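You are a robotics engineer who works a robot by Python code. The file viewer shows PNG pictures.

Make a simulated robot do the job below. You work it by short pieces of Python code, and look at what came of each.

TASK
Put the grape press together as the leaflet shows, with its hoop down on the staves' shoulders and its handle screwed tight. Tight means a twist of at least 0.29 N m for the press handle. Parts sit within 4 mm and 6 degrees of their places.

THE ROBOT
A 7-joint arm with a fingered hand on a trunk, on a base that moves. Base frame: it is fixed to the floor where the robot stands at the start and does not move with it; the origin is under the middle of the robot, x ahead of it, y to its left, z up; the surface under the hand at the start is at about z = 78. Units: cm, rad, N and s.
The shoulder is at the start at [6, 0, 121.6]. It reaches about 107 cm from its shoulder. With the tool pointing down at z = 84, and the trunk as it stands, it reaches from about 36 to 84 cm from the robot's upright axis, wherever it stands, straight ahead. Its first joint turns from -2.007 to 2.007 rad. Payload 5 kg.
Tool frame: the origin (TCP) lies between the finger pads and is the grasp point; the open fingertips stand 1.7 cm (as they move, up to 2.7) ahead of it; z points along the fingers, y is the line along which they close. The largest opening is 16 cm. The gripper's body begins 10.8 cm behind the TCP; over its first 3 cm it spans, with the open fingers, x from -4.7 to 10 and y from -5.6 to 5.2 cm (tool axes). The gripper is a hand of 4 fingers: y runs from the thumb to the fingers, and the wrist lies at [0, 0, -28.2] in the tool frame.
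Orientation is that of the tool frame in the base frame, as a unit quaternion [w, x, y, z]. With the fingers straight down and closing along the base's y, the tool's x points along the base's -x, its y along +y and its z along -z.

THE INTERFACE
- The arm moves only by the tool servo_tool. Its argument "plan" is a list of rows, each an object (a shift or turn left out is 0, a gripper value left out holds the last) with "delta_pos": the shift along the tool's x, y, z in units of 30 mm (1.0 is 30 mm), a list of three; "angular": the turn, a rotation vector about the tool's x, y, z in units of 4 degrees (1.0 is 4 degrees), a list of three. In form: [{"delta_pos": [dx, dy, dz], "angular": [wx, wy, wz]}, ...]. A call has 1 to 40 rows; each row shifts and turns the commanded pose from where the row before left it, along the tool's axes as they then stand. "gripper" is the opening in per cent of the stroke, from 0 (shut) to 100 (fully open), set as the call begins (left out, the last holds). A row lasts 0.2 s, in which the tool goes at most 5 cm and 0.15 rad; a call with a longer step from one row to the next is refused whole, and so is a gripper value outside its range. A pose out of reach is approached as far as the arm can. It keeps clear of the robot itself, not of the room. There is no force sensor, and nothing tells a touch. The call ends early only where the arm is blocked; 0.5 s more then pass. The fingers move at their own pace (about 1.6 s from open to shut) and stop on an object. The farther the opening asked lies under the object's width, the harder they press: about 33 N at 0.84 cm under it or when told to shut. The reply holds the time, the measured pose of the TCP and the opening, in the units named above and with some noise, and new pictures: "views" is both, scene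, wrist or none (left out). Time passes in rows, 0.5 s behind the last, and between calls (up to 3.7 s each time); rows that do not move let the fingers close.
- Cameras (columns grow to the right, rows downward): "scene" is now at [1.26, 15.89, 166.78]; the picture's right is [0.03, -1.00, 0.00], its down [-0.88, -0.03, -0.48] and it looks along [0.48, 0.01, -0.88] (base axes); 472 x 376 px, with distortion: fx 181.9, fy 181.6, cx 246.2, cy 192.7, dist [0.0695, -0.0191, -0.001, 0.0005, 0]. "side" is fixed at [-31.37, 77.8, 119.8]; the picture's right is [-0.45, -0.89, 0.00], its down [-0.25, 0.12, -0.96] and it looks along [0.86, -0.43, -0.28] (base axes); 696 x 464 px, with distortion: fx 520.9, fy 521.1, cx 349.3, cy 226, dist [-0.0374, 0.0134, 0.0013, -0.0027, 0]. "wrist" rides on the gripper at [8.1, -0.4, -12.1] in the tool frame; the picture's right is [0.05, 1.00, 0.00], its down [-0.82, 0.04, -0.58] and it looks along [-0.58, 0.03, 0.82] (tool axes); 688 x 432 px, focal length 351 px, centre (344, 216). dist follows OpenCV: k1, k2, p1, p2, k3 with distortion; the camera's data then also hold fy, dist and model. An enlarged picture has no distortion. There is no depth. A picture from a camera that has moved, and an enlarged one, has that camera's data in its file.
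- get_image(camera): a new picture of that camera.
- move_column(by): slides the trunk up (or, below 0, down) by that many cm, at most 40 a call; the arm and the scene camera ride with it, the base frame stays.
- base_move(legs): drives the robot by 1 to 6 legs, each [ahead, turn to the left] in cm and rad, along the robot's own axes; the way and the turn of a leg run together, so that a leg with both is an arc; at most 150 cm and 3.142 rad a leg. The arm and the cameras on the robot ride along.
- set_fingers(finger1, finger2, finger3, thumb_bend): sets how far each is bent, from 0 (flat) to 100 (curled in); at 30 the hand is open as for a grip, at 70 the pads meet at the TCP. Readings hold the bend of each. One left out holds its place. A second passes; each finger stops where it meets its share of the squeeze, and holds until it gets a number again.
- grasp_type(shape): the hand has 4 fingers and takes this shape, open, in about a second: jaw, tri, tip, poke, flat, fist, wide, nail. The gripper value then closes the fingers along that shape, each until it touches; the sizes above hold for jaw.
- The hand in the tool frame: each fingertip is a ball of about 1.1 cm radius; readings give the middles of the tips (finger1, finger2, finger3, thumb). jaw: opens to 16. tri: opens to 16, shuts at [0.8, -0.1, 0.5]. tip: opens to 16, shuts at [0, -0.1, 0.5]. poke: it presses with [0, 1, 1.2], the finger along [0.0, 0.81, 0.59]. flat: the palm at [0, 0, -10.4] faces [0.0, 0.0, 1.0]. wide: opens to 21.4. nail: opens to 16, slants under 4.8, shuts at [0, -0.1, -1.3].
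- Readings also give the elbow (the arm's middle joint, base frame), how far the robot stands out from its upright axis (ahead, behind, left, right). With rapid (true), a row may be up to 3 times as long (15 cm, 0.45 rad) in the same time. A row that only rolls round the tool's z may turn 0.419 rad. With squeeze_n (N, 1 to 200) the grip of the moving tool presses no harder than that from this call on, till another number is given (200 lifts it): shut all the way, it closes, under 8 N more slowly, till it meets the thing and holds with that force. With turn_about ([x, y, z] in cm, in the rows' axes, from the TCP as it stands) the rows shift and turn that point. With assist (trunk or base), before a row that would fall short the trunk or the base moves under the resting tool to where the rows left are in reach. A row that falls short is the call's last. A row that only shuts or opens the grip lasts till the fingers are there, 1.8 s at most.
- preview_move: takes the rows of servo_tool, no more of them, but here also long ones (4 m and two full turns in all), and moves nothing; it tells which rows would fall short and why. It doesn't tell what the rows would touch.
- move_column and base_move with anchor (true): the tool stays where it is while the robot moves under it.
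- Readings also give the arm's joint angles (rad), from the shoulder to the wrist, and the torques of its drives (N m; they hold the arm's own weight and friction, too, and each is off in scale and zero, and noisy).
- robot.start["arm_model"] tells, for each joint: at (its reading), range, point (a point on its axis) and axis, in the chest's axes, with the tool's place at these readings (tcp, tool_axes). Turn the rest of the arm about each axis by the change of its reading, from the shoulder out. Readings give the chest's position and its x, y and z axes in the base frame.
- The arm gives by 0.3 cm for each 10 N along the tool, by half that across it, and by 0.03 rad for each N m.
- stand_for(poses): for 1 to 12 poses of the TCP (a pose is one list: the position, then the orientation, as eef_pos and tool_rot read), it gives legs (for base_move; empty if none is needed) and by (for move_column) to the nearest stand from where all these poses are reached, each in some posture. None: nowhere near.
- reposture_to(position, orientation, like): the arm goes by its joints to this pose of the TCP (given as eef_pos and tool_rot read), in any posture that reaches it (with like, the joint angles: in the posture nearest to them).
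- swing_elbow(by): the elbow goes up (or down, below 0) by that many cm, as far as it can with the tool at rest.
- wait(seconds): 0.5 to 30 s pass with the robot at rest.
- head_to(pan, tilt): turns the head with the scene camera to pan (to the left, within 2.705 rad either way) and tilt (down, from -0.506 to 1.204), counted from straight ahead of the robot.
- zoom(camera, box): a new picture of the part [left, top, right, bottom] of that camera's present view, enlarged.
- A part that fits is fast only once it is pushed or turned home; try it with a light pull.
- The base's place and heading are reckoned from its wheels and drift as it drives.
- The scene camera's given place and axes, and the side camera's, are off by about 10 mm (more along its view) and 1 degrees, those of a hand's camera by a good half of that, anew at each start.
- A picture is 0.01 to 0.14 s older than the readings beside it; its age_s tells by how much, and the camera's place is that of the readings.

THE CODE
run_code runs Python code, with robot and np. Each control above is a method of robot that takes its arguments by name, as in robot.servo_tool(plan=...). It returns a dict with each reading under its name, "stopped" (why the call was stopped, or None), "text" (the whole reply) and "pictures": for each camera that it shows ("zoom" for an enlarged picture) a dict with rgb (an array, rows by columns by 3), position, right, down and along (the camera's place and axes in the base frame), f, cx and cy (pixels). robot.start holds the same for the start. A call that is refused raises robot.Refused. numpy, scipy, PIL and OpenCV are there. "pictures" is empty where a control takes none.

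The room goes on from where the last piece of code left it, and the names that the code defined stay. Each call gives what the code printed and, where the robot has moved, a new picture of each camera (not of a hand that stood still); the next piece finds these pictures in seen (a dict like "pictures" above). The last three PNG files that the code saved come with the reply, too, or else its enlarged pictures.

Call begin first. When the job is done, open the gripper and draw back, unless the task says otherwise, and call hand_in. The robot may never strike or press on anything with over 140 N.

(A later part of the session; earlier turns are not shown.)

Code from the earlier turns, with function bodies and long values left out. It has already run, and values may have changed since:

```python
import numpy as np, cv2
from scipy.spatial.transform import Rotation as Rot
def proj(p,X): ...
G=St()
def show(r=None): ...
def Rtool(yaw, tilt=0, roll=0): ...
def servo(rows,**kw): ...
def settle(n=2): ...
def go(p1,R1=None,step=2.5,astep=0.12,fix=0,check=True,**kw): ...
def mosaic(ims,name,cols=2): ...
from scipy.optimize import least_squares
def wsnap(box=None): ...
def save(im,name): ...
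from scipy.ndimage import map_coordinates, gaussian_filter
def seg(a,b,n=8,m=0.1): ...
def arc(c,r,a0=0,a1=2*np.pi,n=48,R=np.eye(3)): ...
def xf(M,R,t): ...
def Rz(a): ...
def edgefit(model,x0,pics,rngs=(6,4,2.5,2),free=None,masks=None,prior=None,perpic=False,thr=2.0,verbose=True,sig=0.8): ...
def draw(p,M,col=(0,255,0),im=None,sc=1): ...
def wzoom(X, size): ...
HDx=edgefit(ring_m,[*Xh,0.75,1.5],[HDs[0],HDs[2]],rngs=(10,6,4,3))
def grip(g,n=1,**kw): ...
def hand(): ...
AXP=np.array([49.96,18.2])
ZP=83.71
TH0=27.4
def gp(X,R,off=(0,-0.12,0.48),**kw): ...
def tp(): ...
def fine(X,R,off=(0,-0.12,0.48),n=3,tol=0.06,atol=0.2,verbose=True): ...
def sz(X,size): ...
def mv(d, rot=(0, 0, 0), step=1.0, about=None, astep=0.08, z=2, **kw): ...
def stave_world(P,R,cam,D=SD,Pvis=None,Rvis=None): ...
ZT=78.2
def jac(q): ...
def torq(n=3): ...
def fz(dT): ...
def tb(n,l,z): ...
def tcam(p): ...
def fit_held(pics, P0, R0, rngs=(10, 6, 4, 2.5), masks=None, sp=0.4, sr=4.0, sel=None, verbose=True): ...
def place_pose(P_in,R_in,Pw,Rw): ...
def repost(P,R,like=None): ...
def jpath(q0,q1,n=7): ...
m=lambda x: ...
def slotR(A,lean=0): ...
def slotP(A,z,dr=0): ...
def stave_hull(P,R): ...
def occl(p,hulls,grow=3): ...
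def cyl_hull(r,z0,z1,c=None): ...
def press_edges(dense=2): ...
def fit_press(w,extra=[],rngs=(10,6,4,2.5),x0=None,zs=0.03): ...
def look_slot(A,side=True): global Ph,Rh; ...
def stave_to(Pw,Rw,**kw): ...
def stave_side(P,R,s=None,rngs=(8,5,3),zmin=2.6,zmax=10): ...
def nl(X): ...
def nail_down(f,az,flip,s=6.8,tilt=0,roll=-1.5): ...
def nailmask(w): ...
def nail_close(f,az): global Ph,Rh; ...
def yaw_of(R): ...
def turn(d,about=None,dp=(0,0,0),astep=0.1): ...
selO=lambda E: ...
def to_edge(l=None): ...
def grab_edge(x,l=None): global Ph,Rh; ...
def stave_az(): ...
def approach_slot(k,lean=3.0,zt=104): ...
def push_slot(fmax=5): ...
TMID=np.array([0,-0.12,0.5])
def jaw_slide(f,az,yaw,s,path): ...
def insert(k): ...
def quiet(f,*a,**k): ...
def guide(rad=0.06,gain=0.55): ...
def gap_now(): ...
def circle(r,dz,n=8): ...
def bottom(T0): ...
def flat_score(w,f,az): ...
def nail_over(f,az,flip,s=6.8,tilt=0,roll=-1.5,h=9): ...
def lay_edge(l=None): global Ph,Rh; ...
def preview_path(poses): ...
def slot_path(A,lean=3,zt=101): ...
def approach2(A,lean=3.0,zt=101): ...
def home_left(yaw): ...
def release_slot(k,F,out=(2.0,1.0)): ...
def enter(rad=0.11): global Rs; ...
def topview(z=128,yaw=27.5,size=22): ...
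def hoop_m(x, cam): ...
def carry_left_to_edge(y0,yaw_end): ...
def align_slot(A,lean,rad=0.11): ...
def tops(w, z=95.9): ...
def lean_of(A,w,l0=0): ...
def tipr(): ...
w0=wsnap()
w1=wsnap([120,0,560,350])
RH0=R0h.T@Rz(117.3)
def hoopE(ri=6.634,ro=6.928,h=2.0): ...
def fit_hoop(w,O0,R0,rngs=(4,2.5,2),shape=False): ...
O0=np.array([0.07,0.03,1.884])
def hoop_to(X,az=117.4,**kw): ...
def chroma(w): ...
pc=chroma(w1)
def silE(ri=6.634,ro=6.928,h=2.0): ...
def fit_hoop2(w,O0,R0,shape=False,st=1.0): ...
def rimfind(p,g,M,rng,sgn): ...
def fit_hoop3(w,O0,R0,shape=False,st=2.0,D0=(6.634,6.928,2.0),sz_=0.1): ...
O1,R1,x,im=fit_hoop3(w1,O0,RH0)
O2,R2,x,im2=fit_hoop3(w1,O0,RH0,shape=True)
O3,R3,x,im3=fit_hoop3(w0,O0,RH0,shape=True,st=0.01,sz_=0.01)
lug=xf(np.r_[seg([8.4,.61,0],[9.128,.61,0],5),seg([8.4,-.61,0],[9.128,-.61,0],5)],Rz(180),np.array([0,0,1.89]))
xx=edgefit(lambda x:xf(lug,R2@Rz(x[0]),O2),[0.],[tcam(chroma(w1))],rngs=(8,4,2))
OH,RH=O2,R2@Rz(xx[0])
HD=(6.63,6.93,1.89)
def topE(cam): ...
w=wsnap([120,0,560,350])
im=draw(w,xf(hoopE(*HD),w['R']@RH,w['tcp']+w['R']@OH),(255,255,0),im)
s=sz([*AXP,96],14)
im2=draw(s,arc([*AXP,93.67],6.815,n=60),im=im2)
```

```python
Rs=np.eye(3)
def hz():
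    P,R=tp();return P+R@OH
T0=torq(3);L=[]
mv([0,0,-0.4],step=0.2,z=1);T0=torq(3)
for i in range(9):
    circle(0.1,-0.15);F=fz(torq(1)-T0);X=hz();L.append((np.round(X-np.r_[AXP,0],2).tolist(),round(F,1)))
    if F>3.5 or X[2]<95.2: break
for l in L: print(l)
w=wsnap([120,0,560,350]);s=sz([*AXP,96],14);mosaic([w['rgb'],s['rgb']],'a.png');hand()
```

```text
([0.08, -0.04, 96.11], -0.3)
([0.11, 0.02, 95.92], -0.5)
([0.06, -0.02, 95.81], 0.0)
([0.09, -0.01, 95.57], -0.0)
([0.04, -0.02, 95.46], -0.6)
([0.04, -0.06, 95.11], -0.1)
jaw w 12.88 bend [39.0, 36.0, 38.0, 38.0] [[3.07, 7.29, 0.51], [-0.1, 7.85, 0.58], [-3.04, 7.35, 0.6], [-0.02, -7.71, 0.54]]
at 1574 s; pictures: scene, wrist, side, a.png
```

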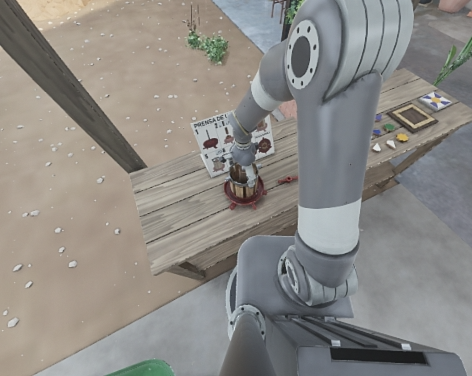

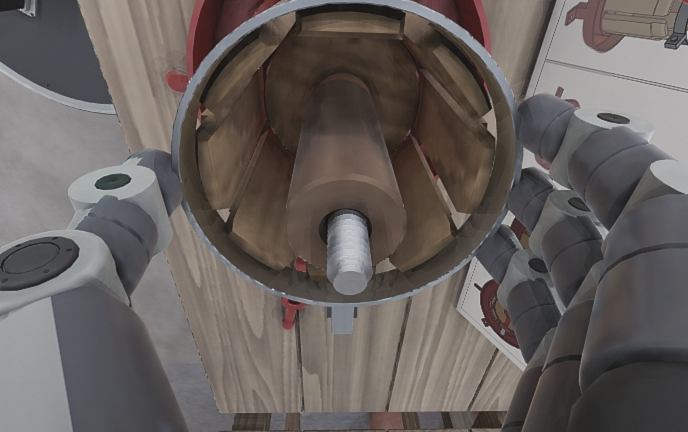

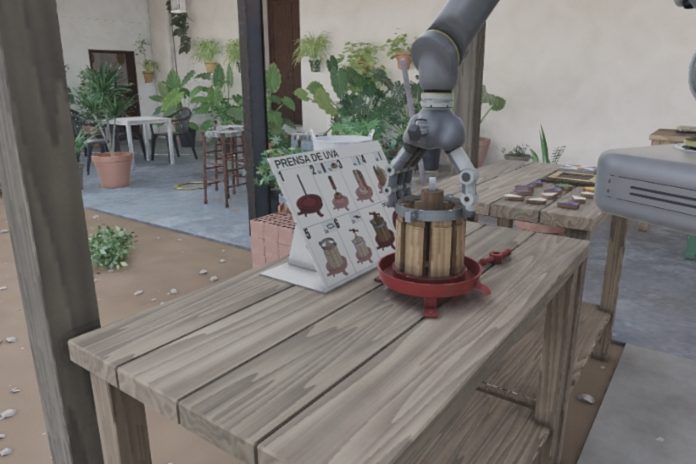

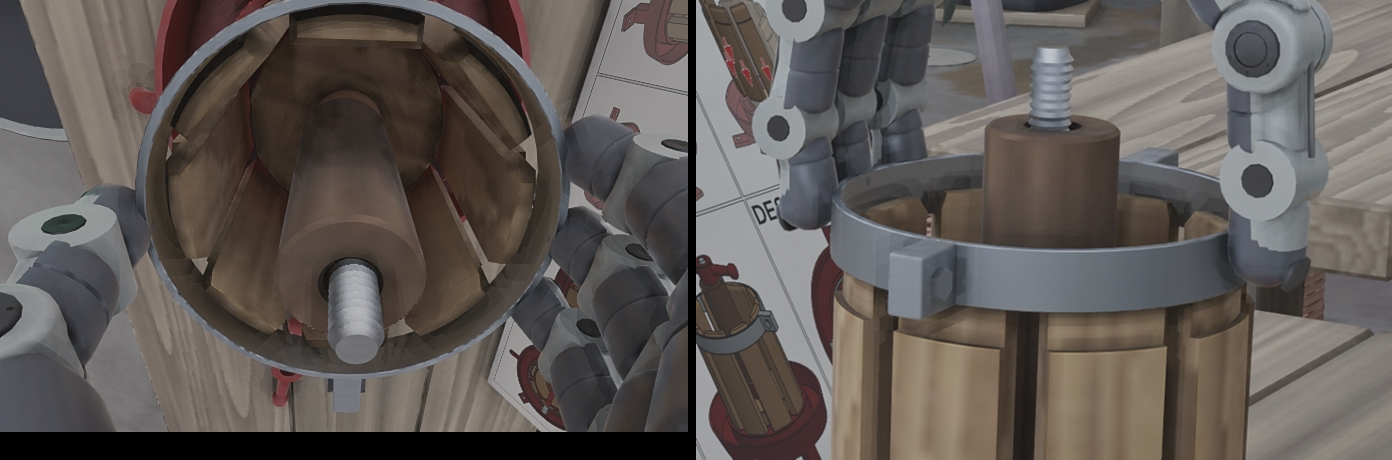

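```python
L=[]
mv([-0.03,0.03,-0.8],step=0.2,z=1)
for i in range(10):
    mv([0,0,-0.12],z=1);F=fz(torq(1)-T0);X=hz();L.append((np.round(X-np.r_[AXP,0],2).tolist(),round(F,1)))
    if F>2.5 or X[2]<93.45: break
for l in L: print(l)
w=wsnap([120,0,560,350]);s=sz([*AXP,96],14);mosaic([w['rgb'],s['rgb']],'a.png');hand()
```

```text
([0.04, 0.02, 94.28], -0.9)
([-0.0, 0.1, 94.2], -0.9)
([0.01, -0.03, 94.0], -0.2)
([0.08, 0.02, 93.87], -0.7)
([-0.01, 0.05, 93.88], 1.5)
([0.02, 0.06, 93.86], 1.1)
([0.06, 0.09, 93.77], 3.9)
jaw w 12.87 bend [39.0, 36.0, 38.0, 38.0] [[3.07, 7.29, 0.51], [-0.1, 7.85, 0.58], [-3.04, 7.35, 0.6], [-0.02, -7.71, 0.54]]
at 1582 s; pictures: scene, wrist, side, a.png
```

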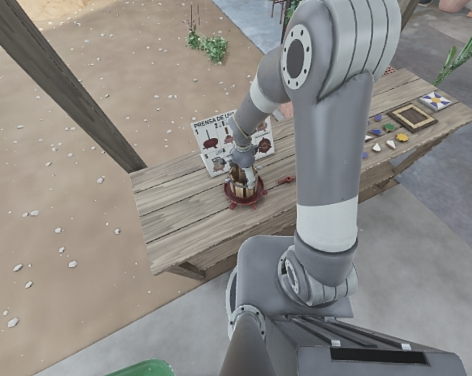

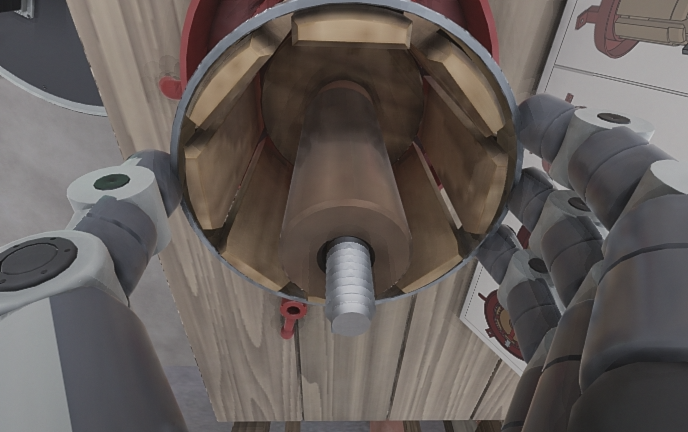

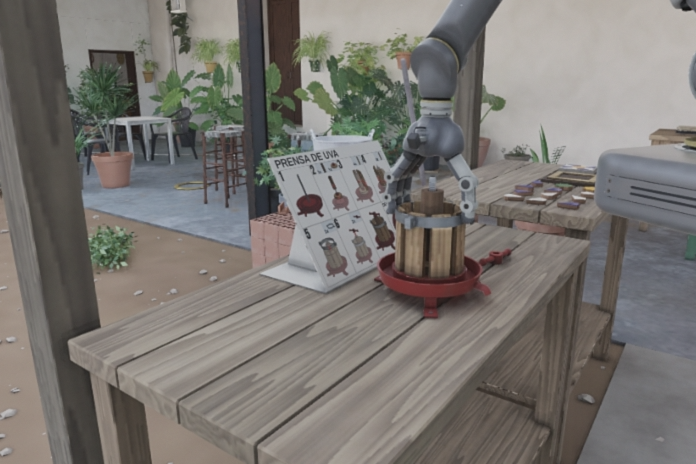

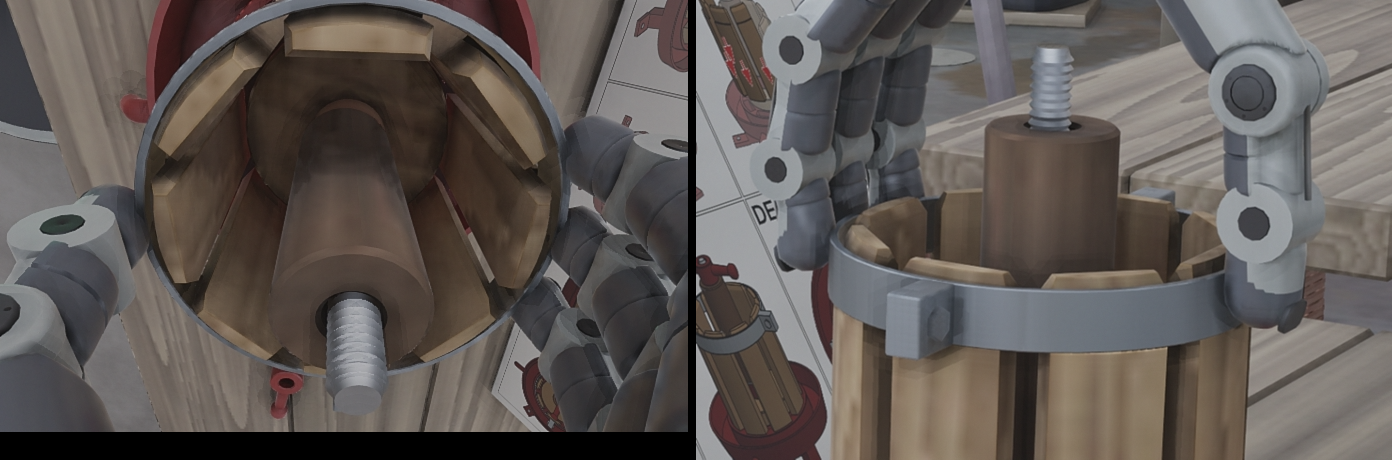

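```python
mv([-0.02,-0.03,0.1]);grip(88);grip(97);hand();mv([0,0,3],step=0.8,z=0);mv([0,0,12],step=2,z=0,squeeze_n=200);grip(100)
w=topview(128,-62.5,20);im2=None
for k,(P,R) in G.stand.items():
    E=stave_world(P,R,w);im2=draw(w,E[E[:,2]>95.3],im=im2)
im2=draw(w,xf(hoopE(*HD)[50:],Rz(117.4),np.r_[AXP,93.7]),(255,255,0),im2)
print(tops(w));s=sz([*AXP,92],22);wh=wzoom([57.43,-6.58,80],16);mosaic([w['rgb'],im2,s['rgb'],wh['rgb']],'a.png');show()
```

```text
jaw w 15.45 bend [31.0, 31.0, 31.0, 32.0] [[2.97, 8.8, 0.59], [-0.01, 8.74, 0.57], [-3.04, 8.82, 0.66], [0.03, -9.0, 0.41]]
{0: (np.float64(6.7), np.float64(6.98)), 1: (np.float64(6.64), np.float64(6.92)), 2: (np.float64(6.58), np.float64(6.24)), 3: (np.float64(6.54), np.float64(6.8)), 4: (np.float64(6.54), np.float64(6.8)), 5: (np.float64(6.62), np.float64(6.86)), 6: (np.float64(6.68), np.float64(6.44)), 7: (np.float64(6.7), np.float64(6.98))}
{'t': 1589.4, 'eef_pos': [51.22, 16.73, 113.77], 'tool_rot': [-0.176, 0.508, 0.836, 0.108], 'width': 15.93, 'joint angles': [0.054, 0.312, 0.22, 1.827, -0.033, 1.377, -0.876], 'stopped': None}
at 1589 s; pictures: scene, wrist, side, a.png
```

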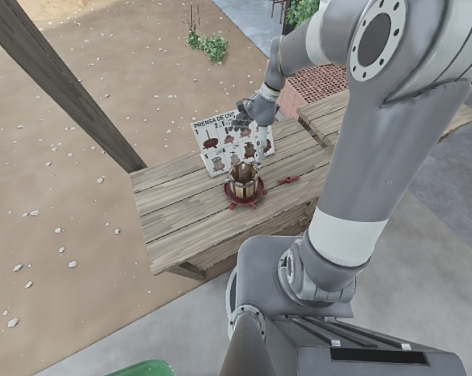

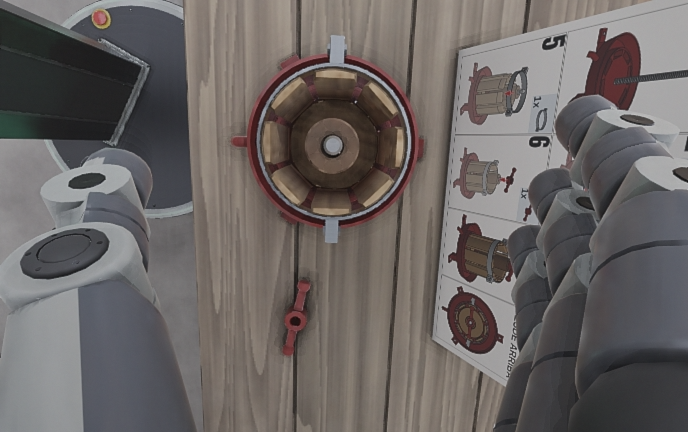

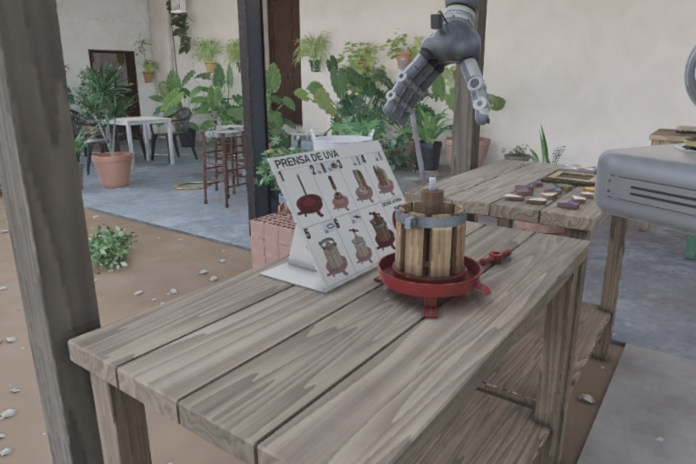

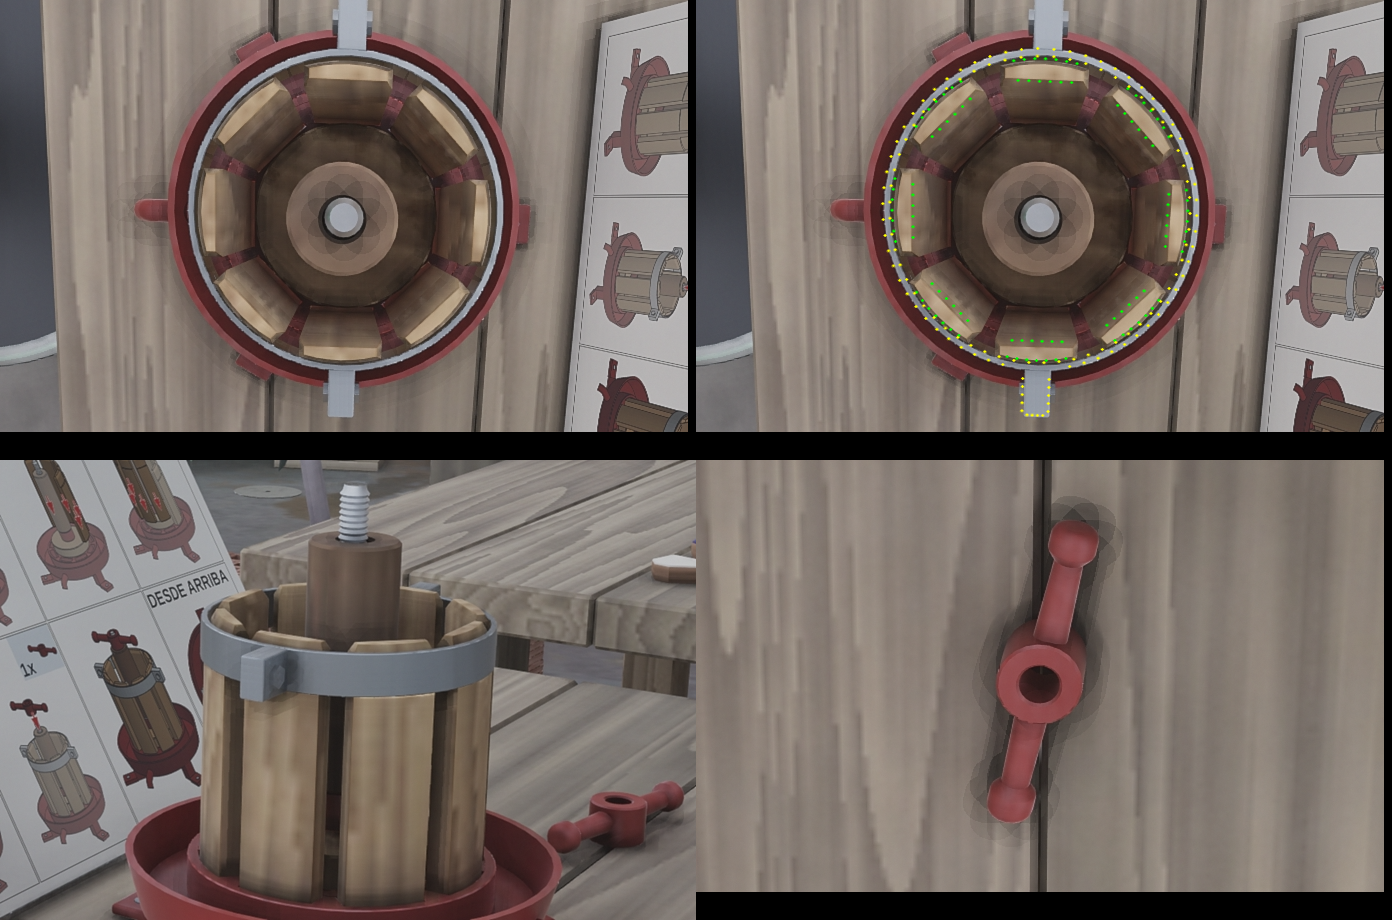

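```python
print(HDx)
wl=wsnap([440,140,560,215]);
Rg=Rtool(-74.3,0,-1.2);HC=np.array([57.43,-6.58,ZT])
go([55,2,114],Rg,astep=0.1);grip(40);gp(HC+[0,0,16],Rg,off=TMID);gp(HC+[0,0,7],Rg,off=TMID,step=1.5);settle();hand();show()
w=wzoom(HC+[0,0,1],15);s=sz(HC+[0,0,2],12);mosaic([w['rgb'],s['rgb'],wl['rgb']],'a.png')
```

```text
[57.429 -6.578 80.313  0.807  1.543]
jaw w 6.46 bend [54.0, 54.0, 54.0, 54.0] [[2.97, 4.21, 0.64], [0.1, 4.25, 0.55], [-2.97, 4.22, 0.61], [0.03, -4.52, 0.32]]
{'t': 1598.6, 'eef_pos': [57.41, -6.23, 85.62], 'tool_rot': [0.007, 0.603, 0.798, 0.009], 'width': 6.46, 'joint angles': [0.157, 0.761, 0.033, 1.901, -0.164, 0.534, -0.52], 'stopped': None}
at 1599 s; pictures: scene, wrist, side, a.png
```

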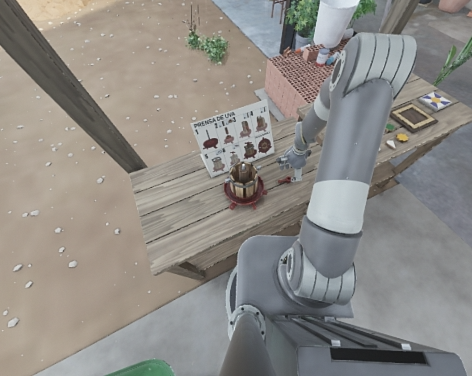

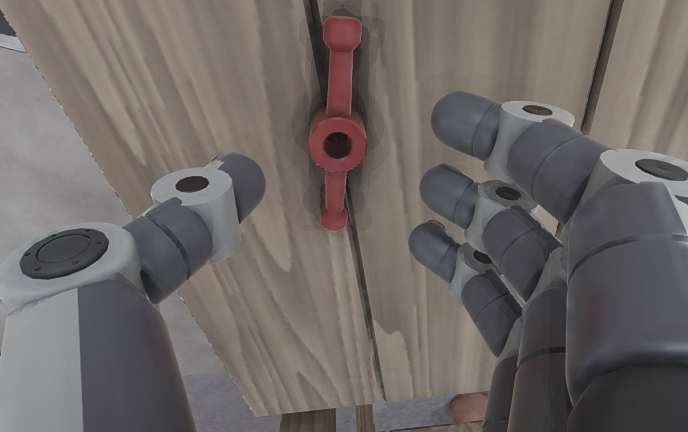

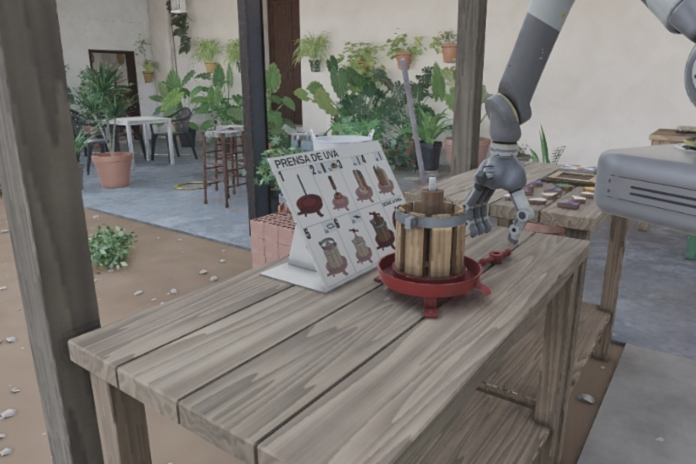

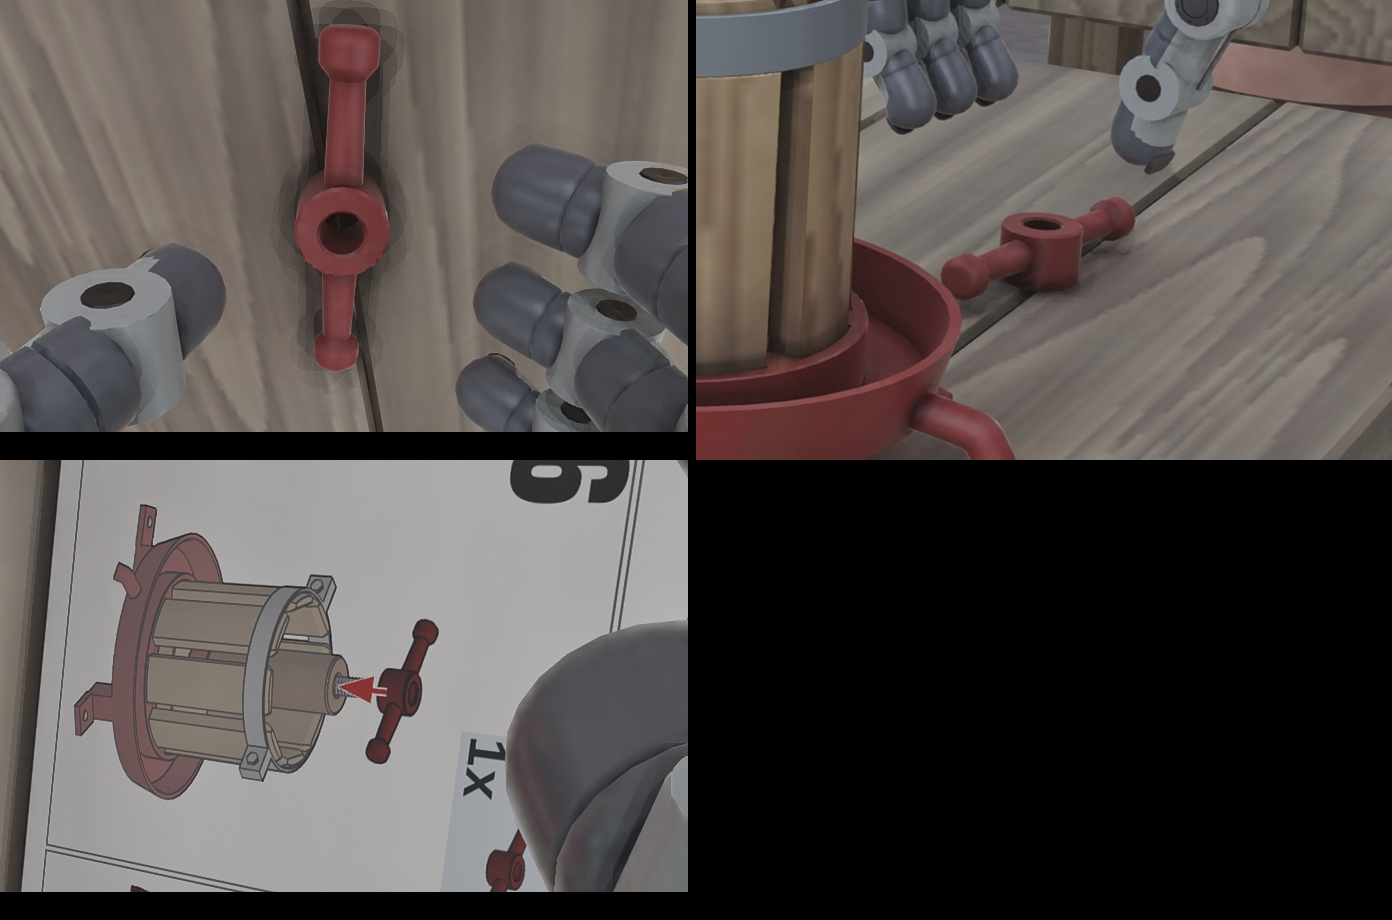

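```python
def red(w):
    g=w['rgb'].astype(np.float32);c=np.clip(60+500*(g[:,:,0]-g[:,:,1])/(g.sum(2)+30),0,255).astype(np.uint8)
    p={k:v for k,v in w.items() if not k.startswith('_g')};p['rgb']=np.dstack([c]*3);return p
def cylsil(a,b,r,c,n=8):
    a=np.array(a,float);b=np.array(b,float);t=(b-a)/np.linalg.norm(b-a);v=c-a;v=v-t*(v@t);D=np.linalg.norm(v);v/=D;u=np.cross(t,v);cs=r/D;sn=np.sqrt(1-cs*cs)
    return np.concatenate([seg(a+r*(cs*v+s*sn*u),b+r*(cs*v+s*sn*u),n) for s in(1,-1)])
def handE(c,D,bore=True,bottom=False):
    # handle frame: origin under the hub, x along the arms, z up; c = camera in this frame
    H,za,rh,rb,ra,Lk=D;az=np.arctan2(c[1],c[0]);E=[]
    for s in(1,-1): E.append(cylsil([s*2.2,0,za],[s*4.2,0,za],ra,c,8))
    if c[2]>H:
        a=arc([0,0,H],rh-0.04,az+1.7,az+2*np.pi-1.7,24);E.append(a[(np.abs(a[:,1])>0.8)|(abs(np.sin(az))>0.4)&(False)])
    E.append(cylsil([0,0,0.3],[0,0,H-0.2],rh,c,6))
    if bottom:
        a=arc([0,0,0],rh-0.04,az-1.2,az+1.2,16);E.append(a[np.abs(a[:,1])>0.8])
    return np.concatenate(E)
def hm(x,cam,bottom=False):
    R=Rz(x[3]);return xf(handE(R.T@(cam['position']-x[:3]),x[4:10],bottom=bottom),R,x[:3])
x0=np.array([57.43,-6.58,ZT,105.7,2.15,1.2,1.6,0.8,0.6,6.1])
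xs=edgefit(lambda x:hm(x,s,True),x0,[red(s)],rngs=(10,6,4,2),free=[0,1,2,4,5,6,8],prior=lambda x:(x[:2]-x0[:2])/0.05);print('side',xs)
ww=w;xw=xs.copy();xw[:3]=x0[:3]
xw=edgefit(lambda x:hm(x,ww),xw,[red(ww)],rngs=(10,6,4,2),free=[0,1,3,6,8]);print('wrist',xw)
rx=edgefit(lambda x:arc(x[:3],x[3],n=30),np.r_[xw[:2],ZT+xs[4],0.8],[ww],rngs=(6,4,2),free=[0,1,3]);print('bore',rx)
mosaic([draw(ww,np.r_[hm(xw,ww),arc(rx[:3],rx[3],n=30)]),draw(s,hm(xs,s,True))],'a.png')
```

```text
fit n 67 of 68 med 0.21 inl 0.96
side [ 57.416  -6.596  78.115 105.7     2.32    1.375   1.547   0.8     0.544   6.1  ]
Traceback (most recent call last):
  File "code131", line 22, in <module>
    xw=edgefit(lambda x:hm(x,ww),xw,[red(ww)],rngs=(10,6,4,2),free=[0,1,3,6,8]);print('wrist',xw)
  File "code11", line 34, in edgefit
    s=least_squares(f,x[free],loss='cauchy',f_scale=max(0.5,rg/4),diff_step=None);x[free]=s.x
  File "code11", line 31, in f
    r=[(((proj(p,(mod(z,i) if perpic else M)[:,:3])-e[0])*e[1]).sum(1))[e[2]] for i,(p,e) in enumerate(zip(pics,E))]
          ~~~~~~~~~~~~~~~~~~~~~~~~~~~~~~~~~~~~~~~~~^~~~~
ValueError: operands could not be broadcast together with shapes (58,2) (59,2)
at 1599 s; pictures: none, as the robot has not moved
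```

```python
def hm(x,cam,xr,bottom=False):
    c=Rz(xr[3]).T@(cam['position']-xr[:3]);return xf(handE(c,x[4:10],bottom=bottom),Rz(x[3]),x[:3])
xw=xs.copy();xw[:3]=x0[:3];xr=xw.copy()
xw=edgefit(lambda x:hm(x,ww,xr),xw,[red(ww)],rngs=(10,6,4,2),free=[0,1,3,6,8]);print('wrist',xw)
rx=edgefit(lambda x:arc(x[:3],x[3],n=30),np.r_[xw[:2],ZT+xs[4],0.8],[ww],rngs=(6,4,2),free=[0,1,3]);print('bore',rx)
mosaic([draw(ww,np.r_[hm(xw,ww,xr),arc(rx[:3],rx[3],n=30)]),draw(s,hm(xs,s,xs,True))],'a.png')
```

```text
Traceback (most recent call last):
  File "code132", line 4, in <module>
    xw=edgefit(lambda x:hm(x,ww,xr),xw,[red(ww)],rngs=(10,6,4,2),free=[0,1,3,6,8]);print('wrist',xw)
  File "code11", line 34, in edgefit
    s=least_squares(f,x[free],loss='cauchy',f_scale=max(0.5,rg/4),diff_step=None);x[free]=s.x
  File "code11", line 31, in f
    r=[(((proj(p,(mod(z,i) if perpic else M)[:,:3])-e[0])*e[1]).sum(1))[e[2]] for i,(p,e) in enumerate(zip(pics,E))]
          ~~~~~~~~~~~~~~~~~~~~~~~~~~~~~~~~~~~~~~~~~^~~~~
ValueError: operands could not be broadcast together with shapes (58,2) (59,2)
at 1599 s; pictures: none, as the robot has not moved
```

```python
def handE(c,D,bottom=False):
    H,za,rh,rb,ra,Lk=D;az=np.arctan2(c[1],c[0]);E=[]
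    for s_ in(1,-1): E.append(cylsil([s_*2.4,0,za],[s_*4.0,0,za],ra,c,8))
    if c[2]>H:
        a=arc([0,0,H],rh-0.03,az+1.7,az+2*np.pi-1.7,24);E.append(a[np.abs(a[:,3])>0.55])
    E.append(cylsil([0,0,0.3],[0,0,H-0.2],rh,c,6))
    if bottom:
        a=arc([0,0,0],rh-0.03,az-1.2,az+1.2,16);E.append(a[np.abs(a[:,3])>0.55])
    return np.concatenate(E)
xw=xs.copy();xw[:3]=x0[:3];xr=xw.copy()
xw=edgefit(lambda x:hm(x,ww,xr),xw,[red(ww)],rngs=(10,6,4,2),free=[0,1,3,6,8]);print('wrist',xw)
rx=edgefit(lambda x:arc(x[:3],x[3],n=30),np.r_[xw[:2],ZT+xs[4],0.8],[ww],rngs=(6,4,2),free=[0,1,3]);print('bore',rx)
mosaic([draw(ww,np.r_[hm(xw,ww,xr),arc(rx[:3],rx[3],n=30)]),draw(s,hm(xs,s,xs,True))],'a.png')
```

```text
fit n 58 of 58 med 0.26 inl 1.0
wrist [ 57.396  -6.79   78.2   105.421   2.32    1.375   1.55    0.8     0.549   6.1  ]
fit n 30 of 30 med 0.23 inl 0.87
bore [57.357 -6.682 80.52   0.748]
at 1599 s; pictures: a.png
```

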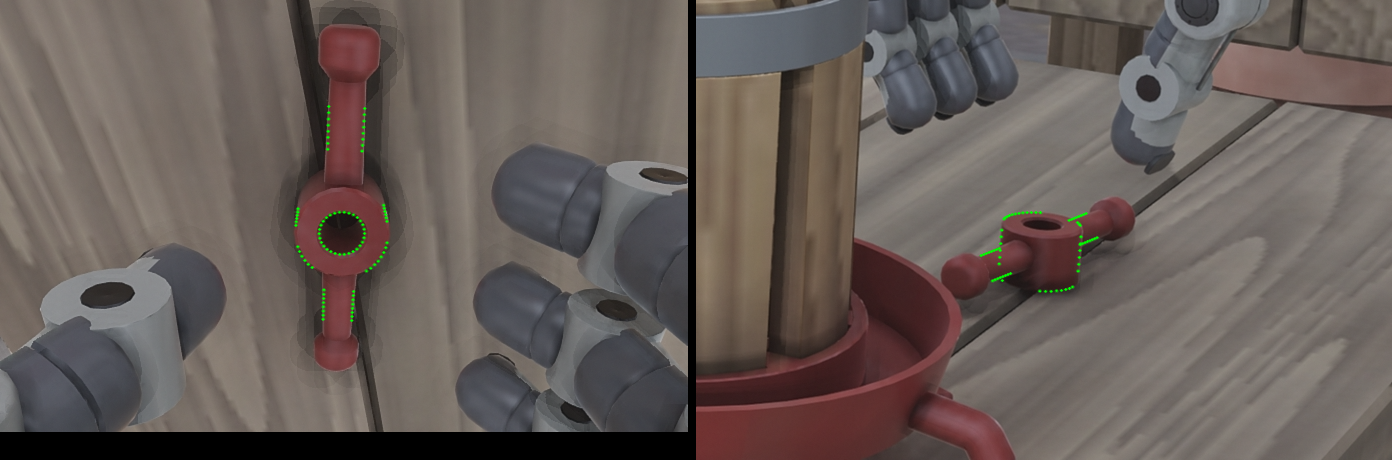

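```python
c=wl['rgb'][145:320,340:460];c=np.rot90(c);c=cv2.resize(c,None,fx=6,fy=6,interpolation=cv2.INTER_CUBIC);c=np.clip((c/255.)**0.6*255,0,255).astype(np.uint8);save(c,'a.png')
```

```text
at 1599 s; pictures: a.png
```

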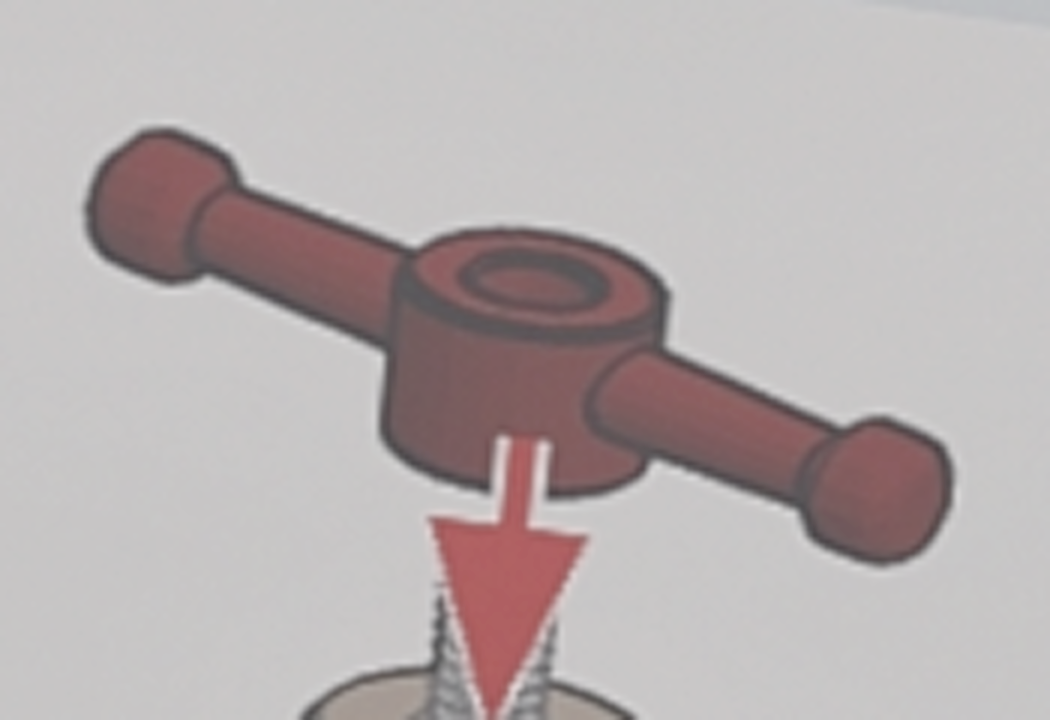

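```python
HDm=np.array([2.35,1.39,1.55,0.76,0.55,6.1])
HC=np.array([57.39,-6.70,ZT]);Rg=Rtool(105.4-180,0,-1.2);grip(32)
gp(HC+[0,0,3.8],Rg,off=TMID,step=1.2);fine(HC+[0,0,3.4],Rg,off=TMID,n=1);T0=torq(3);gp(HC+[0,0,1.45],Rg,off=TMID,step=0.5);print('F',fz(torq(2)-T0))
def fit_handle(w,x,free=(0,1,3),rngs=(10,6,4,2)):
    xr=np.r_[x[:4],HDm];y=edgefit(lambda y:hm(y,w,xr),xr,[red(w)],rngs=rngs,free=list(free),verbose=False)
    b=edgefit(lambda b:arc(b[:3],b[3],n=30),np.r_[y[:2],y[2]+HDm[0],0.76],[w],rngs=(6,4,2),free=[0,1,3],verbose=False)
    return y[:4],b,draw(w,np.r_[hm(y,w,xr),arc(b[:3],b[3],n=30)])
w=wzoom(HC+[0,0,1.5],11);y,b,im=fit_handle(w,np.r_[HC,105.4]);print(y,b,'in tool',w['R'].T@(np.r_[b[:2],ZT+1.39]-w['tcp']));save(im,'a.png');hand()
```

```text
fine 1 [-0.049 -0.062  0.009] [0.361 0.079 0.119]
F 0.05782846667980917
[ 57.354  -6.715  78.2   105.38 ] [57.322 -6.625 80.55   0.739] in tool [-0.034 -0.169  0.592]
jaw w 5.22 bend [57.0, 57.0, 57.0, 57.0] [[2.92, 3.56, 0.64], [0.06, 3.47, 0.58], [-3.0, 3.62, 0.59], [0.08, -3.8, 0.36]]
at 1604 s; pictures: scene, wrist, side, a.png
```

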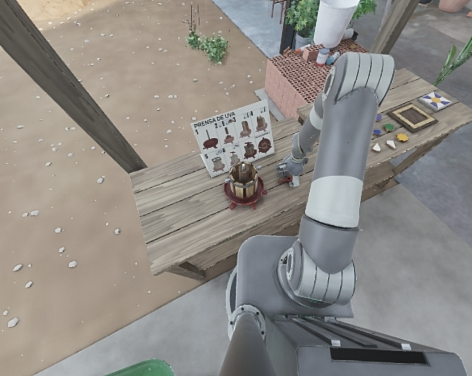

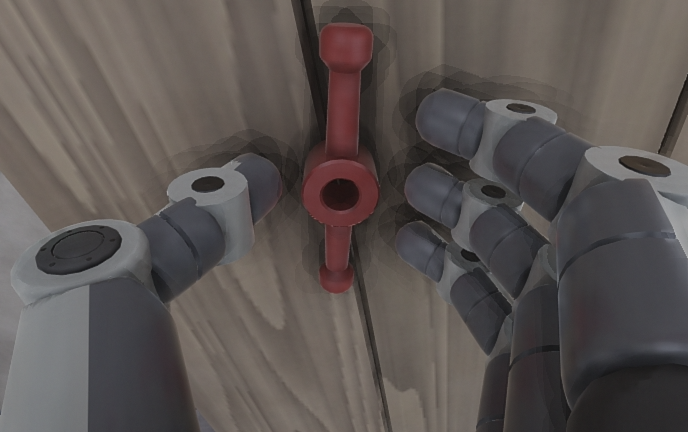

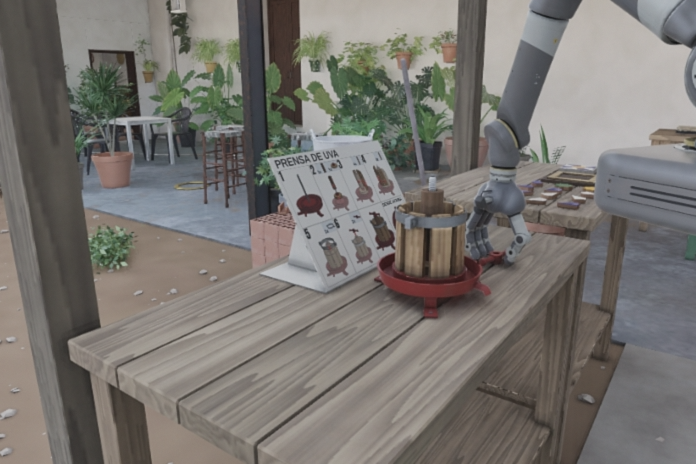

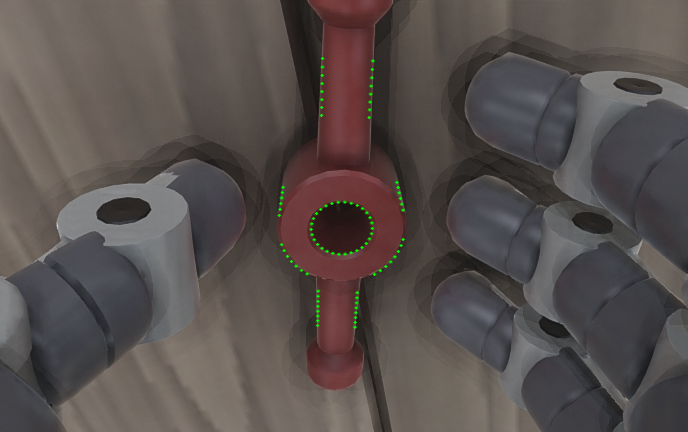

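```python
grip(0,squeeze_n=6);settle(4);hand();servo([{'delta_pos':[0,0,0]}]*4,squeeze_n=20);hand()
w0=wsnap([230,10,460,300]);y0,b0,im0=fit_handle(w0,y);print(y0,b0)
mv([0,0,2],step=0.6);hand();w1=wsnap([230,10,460,300]);s=sz(HC+[0,0,3.5],10)
RHd=w0['R'].T@Rz(y0[3]);OHd=w0['R'].T@(np.r_[b0[:2],ZT]-w0['tcp']);print(OHd)
Xw=w1['tcp']+w1['R']@OHd;xr=np.r_[Xw,y0[3],HDm]
mosaic([im0,draw(w1,np.r_[hm(xr,w1,xr),arc(Xw+[0,0,HDm[0]],0.75,n=30)]),draw(s,hm(xr,s,xr,True)),s['rgb']],'a.png')
```

```text
jaw w 2.4 bend [70.0, 64.0, 69.0, 61.0] [[3.01, 1.15, 0.53], [-0.03, 2.33, 0.59], [-3.02, 1.32, 0.66], [-0.01, -2.99, 0.39]]
jaw w 2.25 bend [70.0, 65.0, 69.0, 61.0] [[2.97, 0.99, 0.63], [-0.1, 2.09, 0.58], [-2.96, 1.24, 0.66], [0.04, -2.81, 0.29]]
[ 57.219  -6.761  78.2   107.607] [57.194 -6.694 80.55   0.753]
jaw w 2.24 bend [70.0, 65.0, 69.0, 62.0] [[2.97, 0.99, 0.63], [-0.03, 2.21, 0.57], [-2.96, 1.24, 0.66], [0.04, -2.81, 0.29]]
[-0.06  -0.339  1.994]
at 1609 s; pictures: scene, wrist, side, a.png
```

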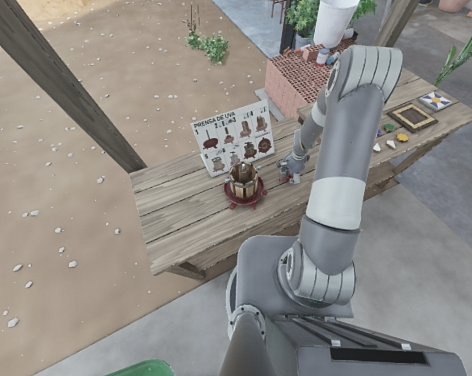

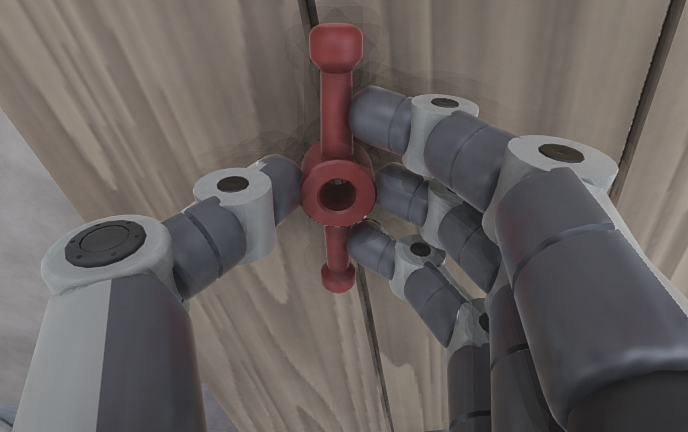

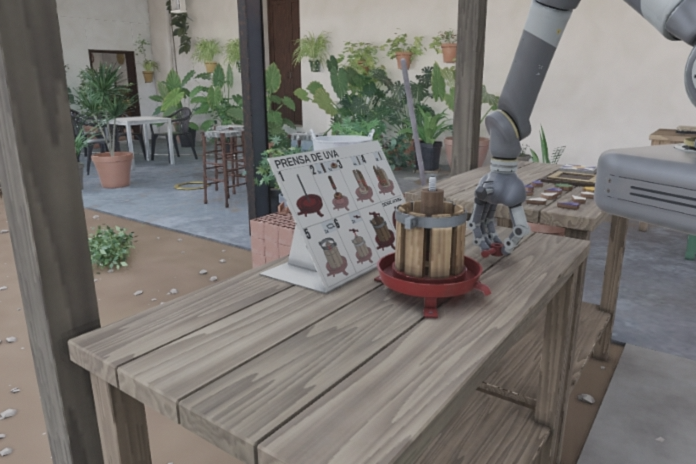

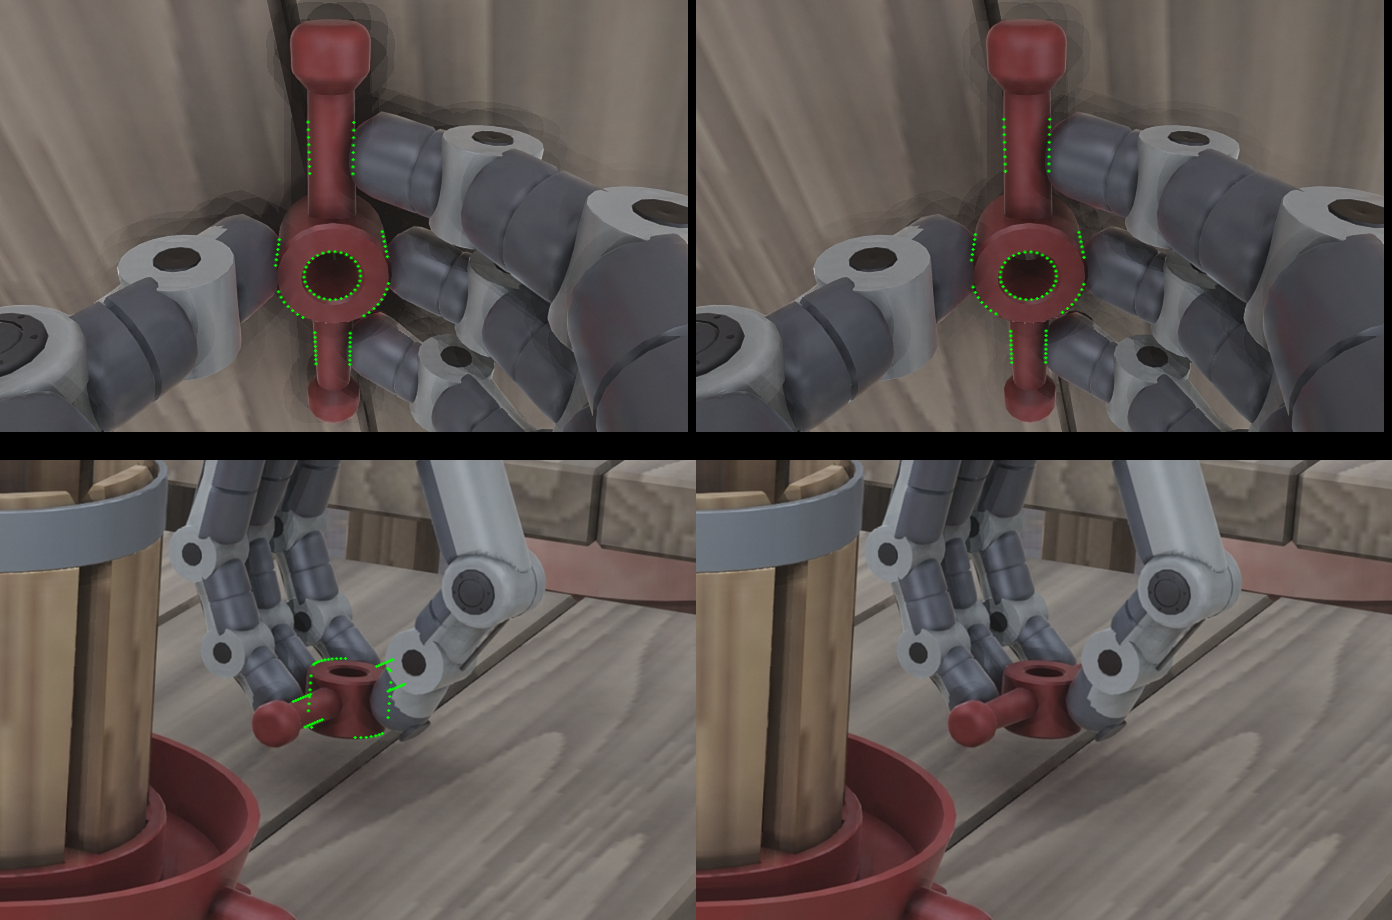

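```python
def hd_to(X,az,**kw):
    R=Rz(az)@RHd.T;return go(np.array(X)-R@OHd,R,**kw)
def hdpos():
    P,R=tp();Q=R@RHd;return P+R@OHd,np.degrees(np.arctan2(Q[1,0],Q[0,0])),Q[:,2]
hd_to([57.2,-6.7,108],107.6,step=2);hd_to([*AXP,108],144,step=2,astep=0.08);hd_to([*AXP,103.4],144,step=1.2);fine([*AXP,103.0],Rz(144)@RHd.T,off=OHd,n=1);hand();show()
w=wsnap([230,10,460,300]);s=sz([*AXP,102.3],8);X,a,up=hdpos();print(X,a,up);xr=np.r_[X,a,HDm]
sp=np.r_[arc([*AXP,102.05],0.55,n=20),arc([*AXP,99.3],2.0,n=40)]
im=draw(w,np.r_[hm(xr,w,xr),arc(X+[0,0,HDm[0]],0.75,n=30)]);im2=draw(s,hm(xr,s,xr,True))
mosaic([w['rgb'],draw(w,sp,(255,255,0),im),s['rgb'],draw(s,sp,(255,255,0),im2)],'a.png')
```

```text
fine 1 [-0.019 -0.08   0.017] [ 0.338 -0.091  0.168]
jaw w 2.23 bend [70.0, 65.0, 69.0, 62.0] [[2.97, 0.99, 0.63], [-0.03, 2.21, 0.57], [-2.96, 1.24, 0.66], [0.04, -2.81, 0.29]]
{'t': 1618.1, 'eef_pos': [50.05, 18.58, 105.02], 'tool_rot': [0.002, 0.329, 0.944, 0.008], 'width': 2.23, 'joint angles': [-0.148, 0.332, 0.278, 2.0, -0.363, 0.946, -0.661], 'stopped': None}
[ 49.975  18.268 102.985] 143.83208277074738 [0.002 0.006 1.   ]
at 1618 s; pictures: scene, wrist, side, a.png
```

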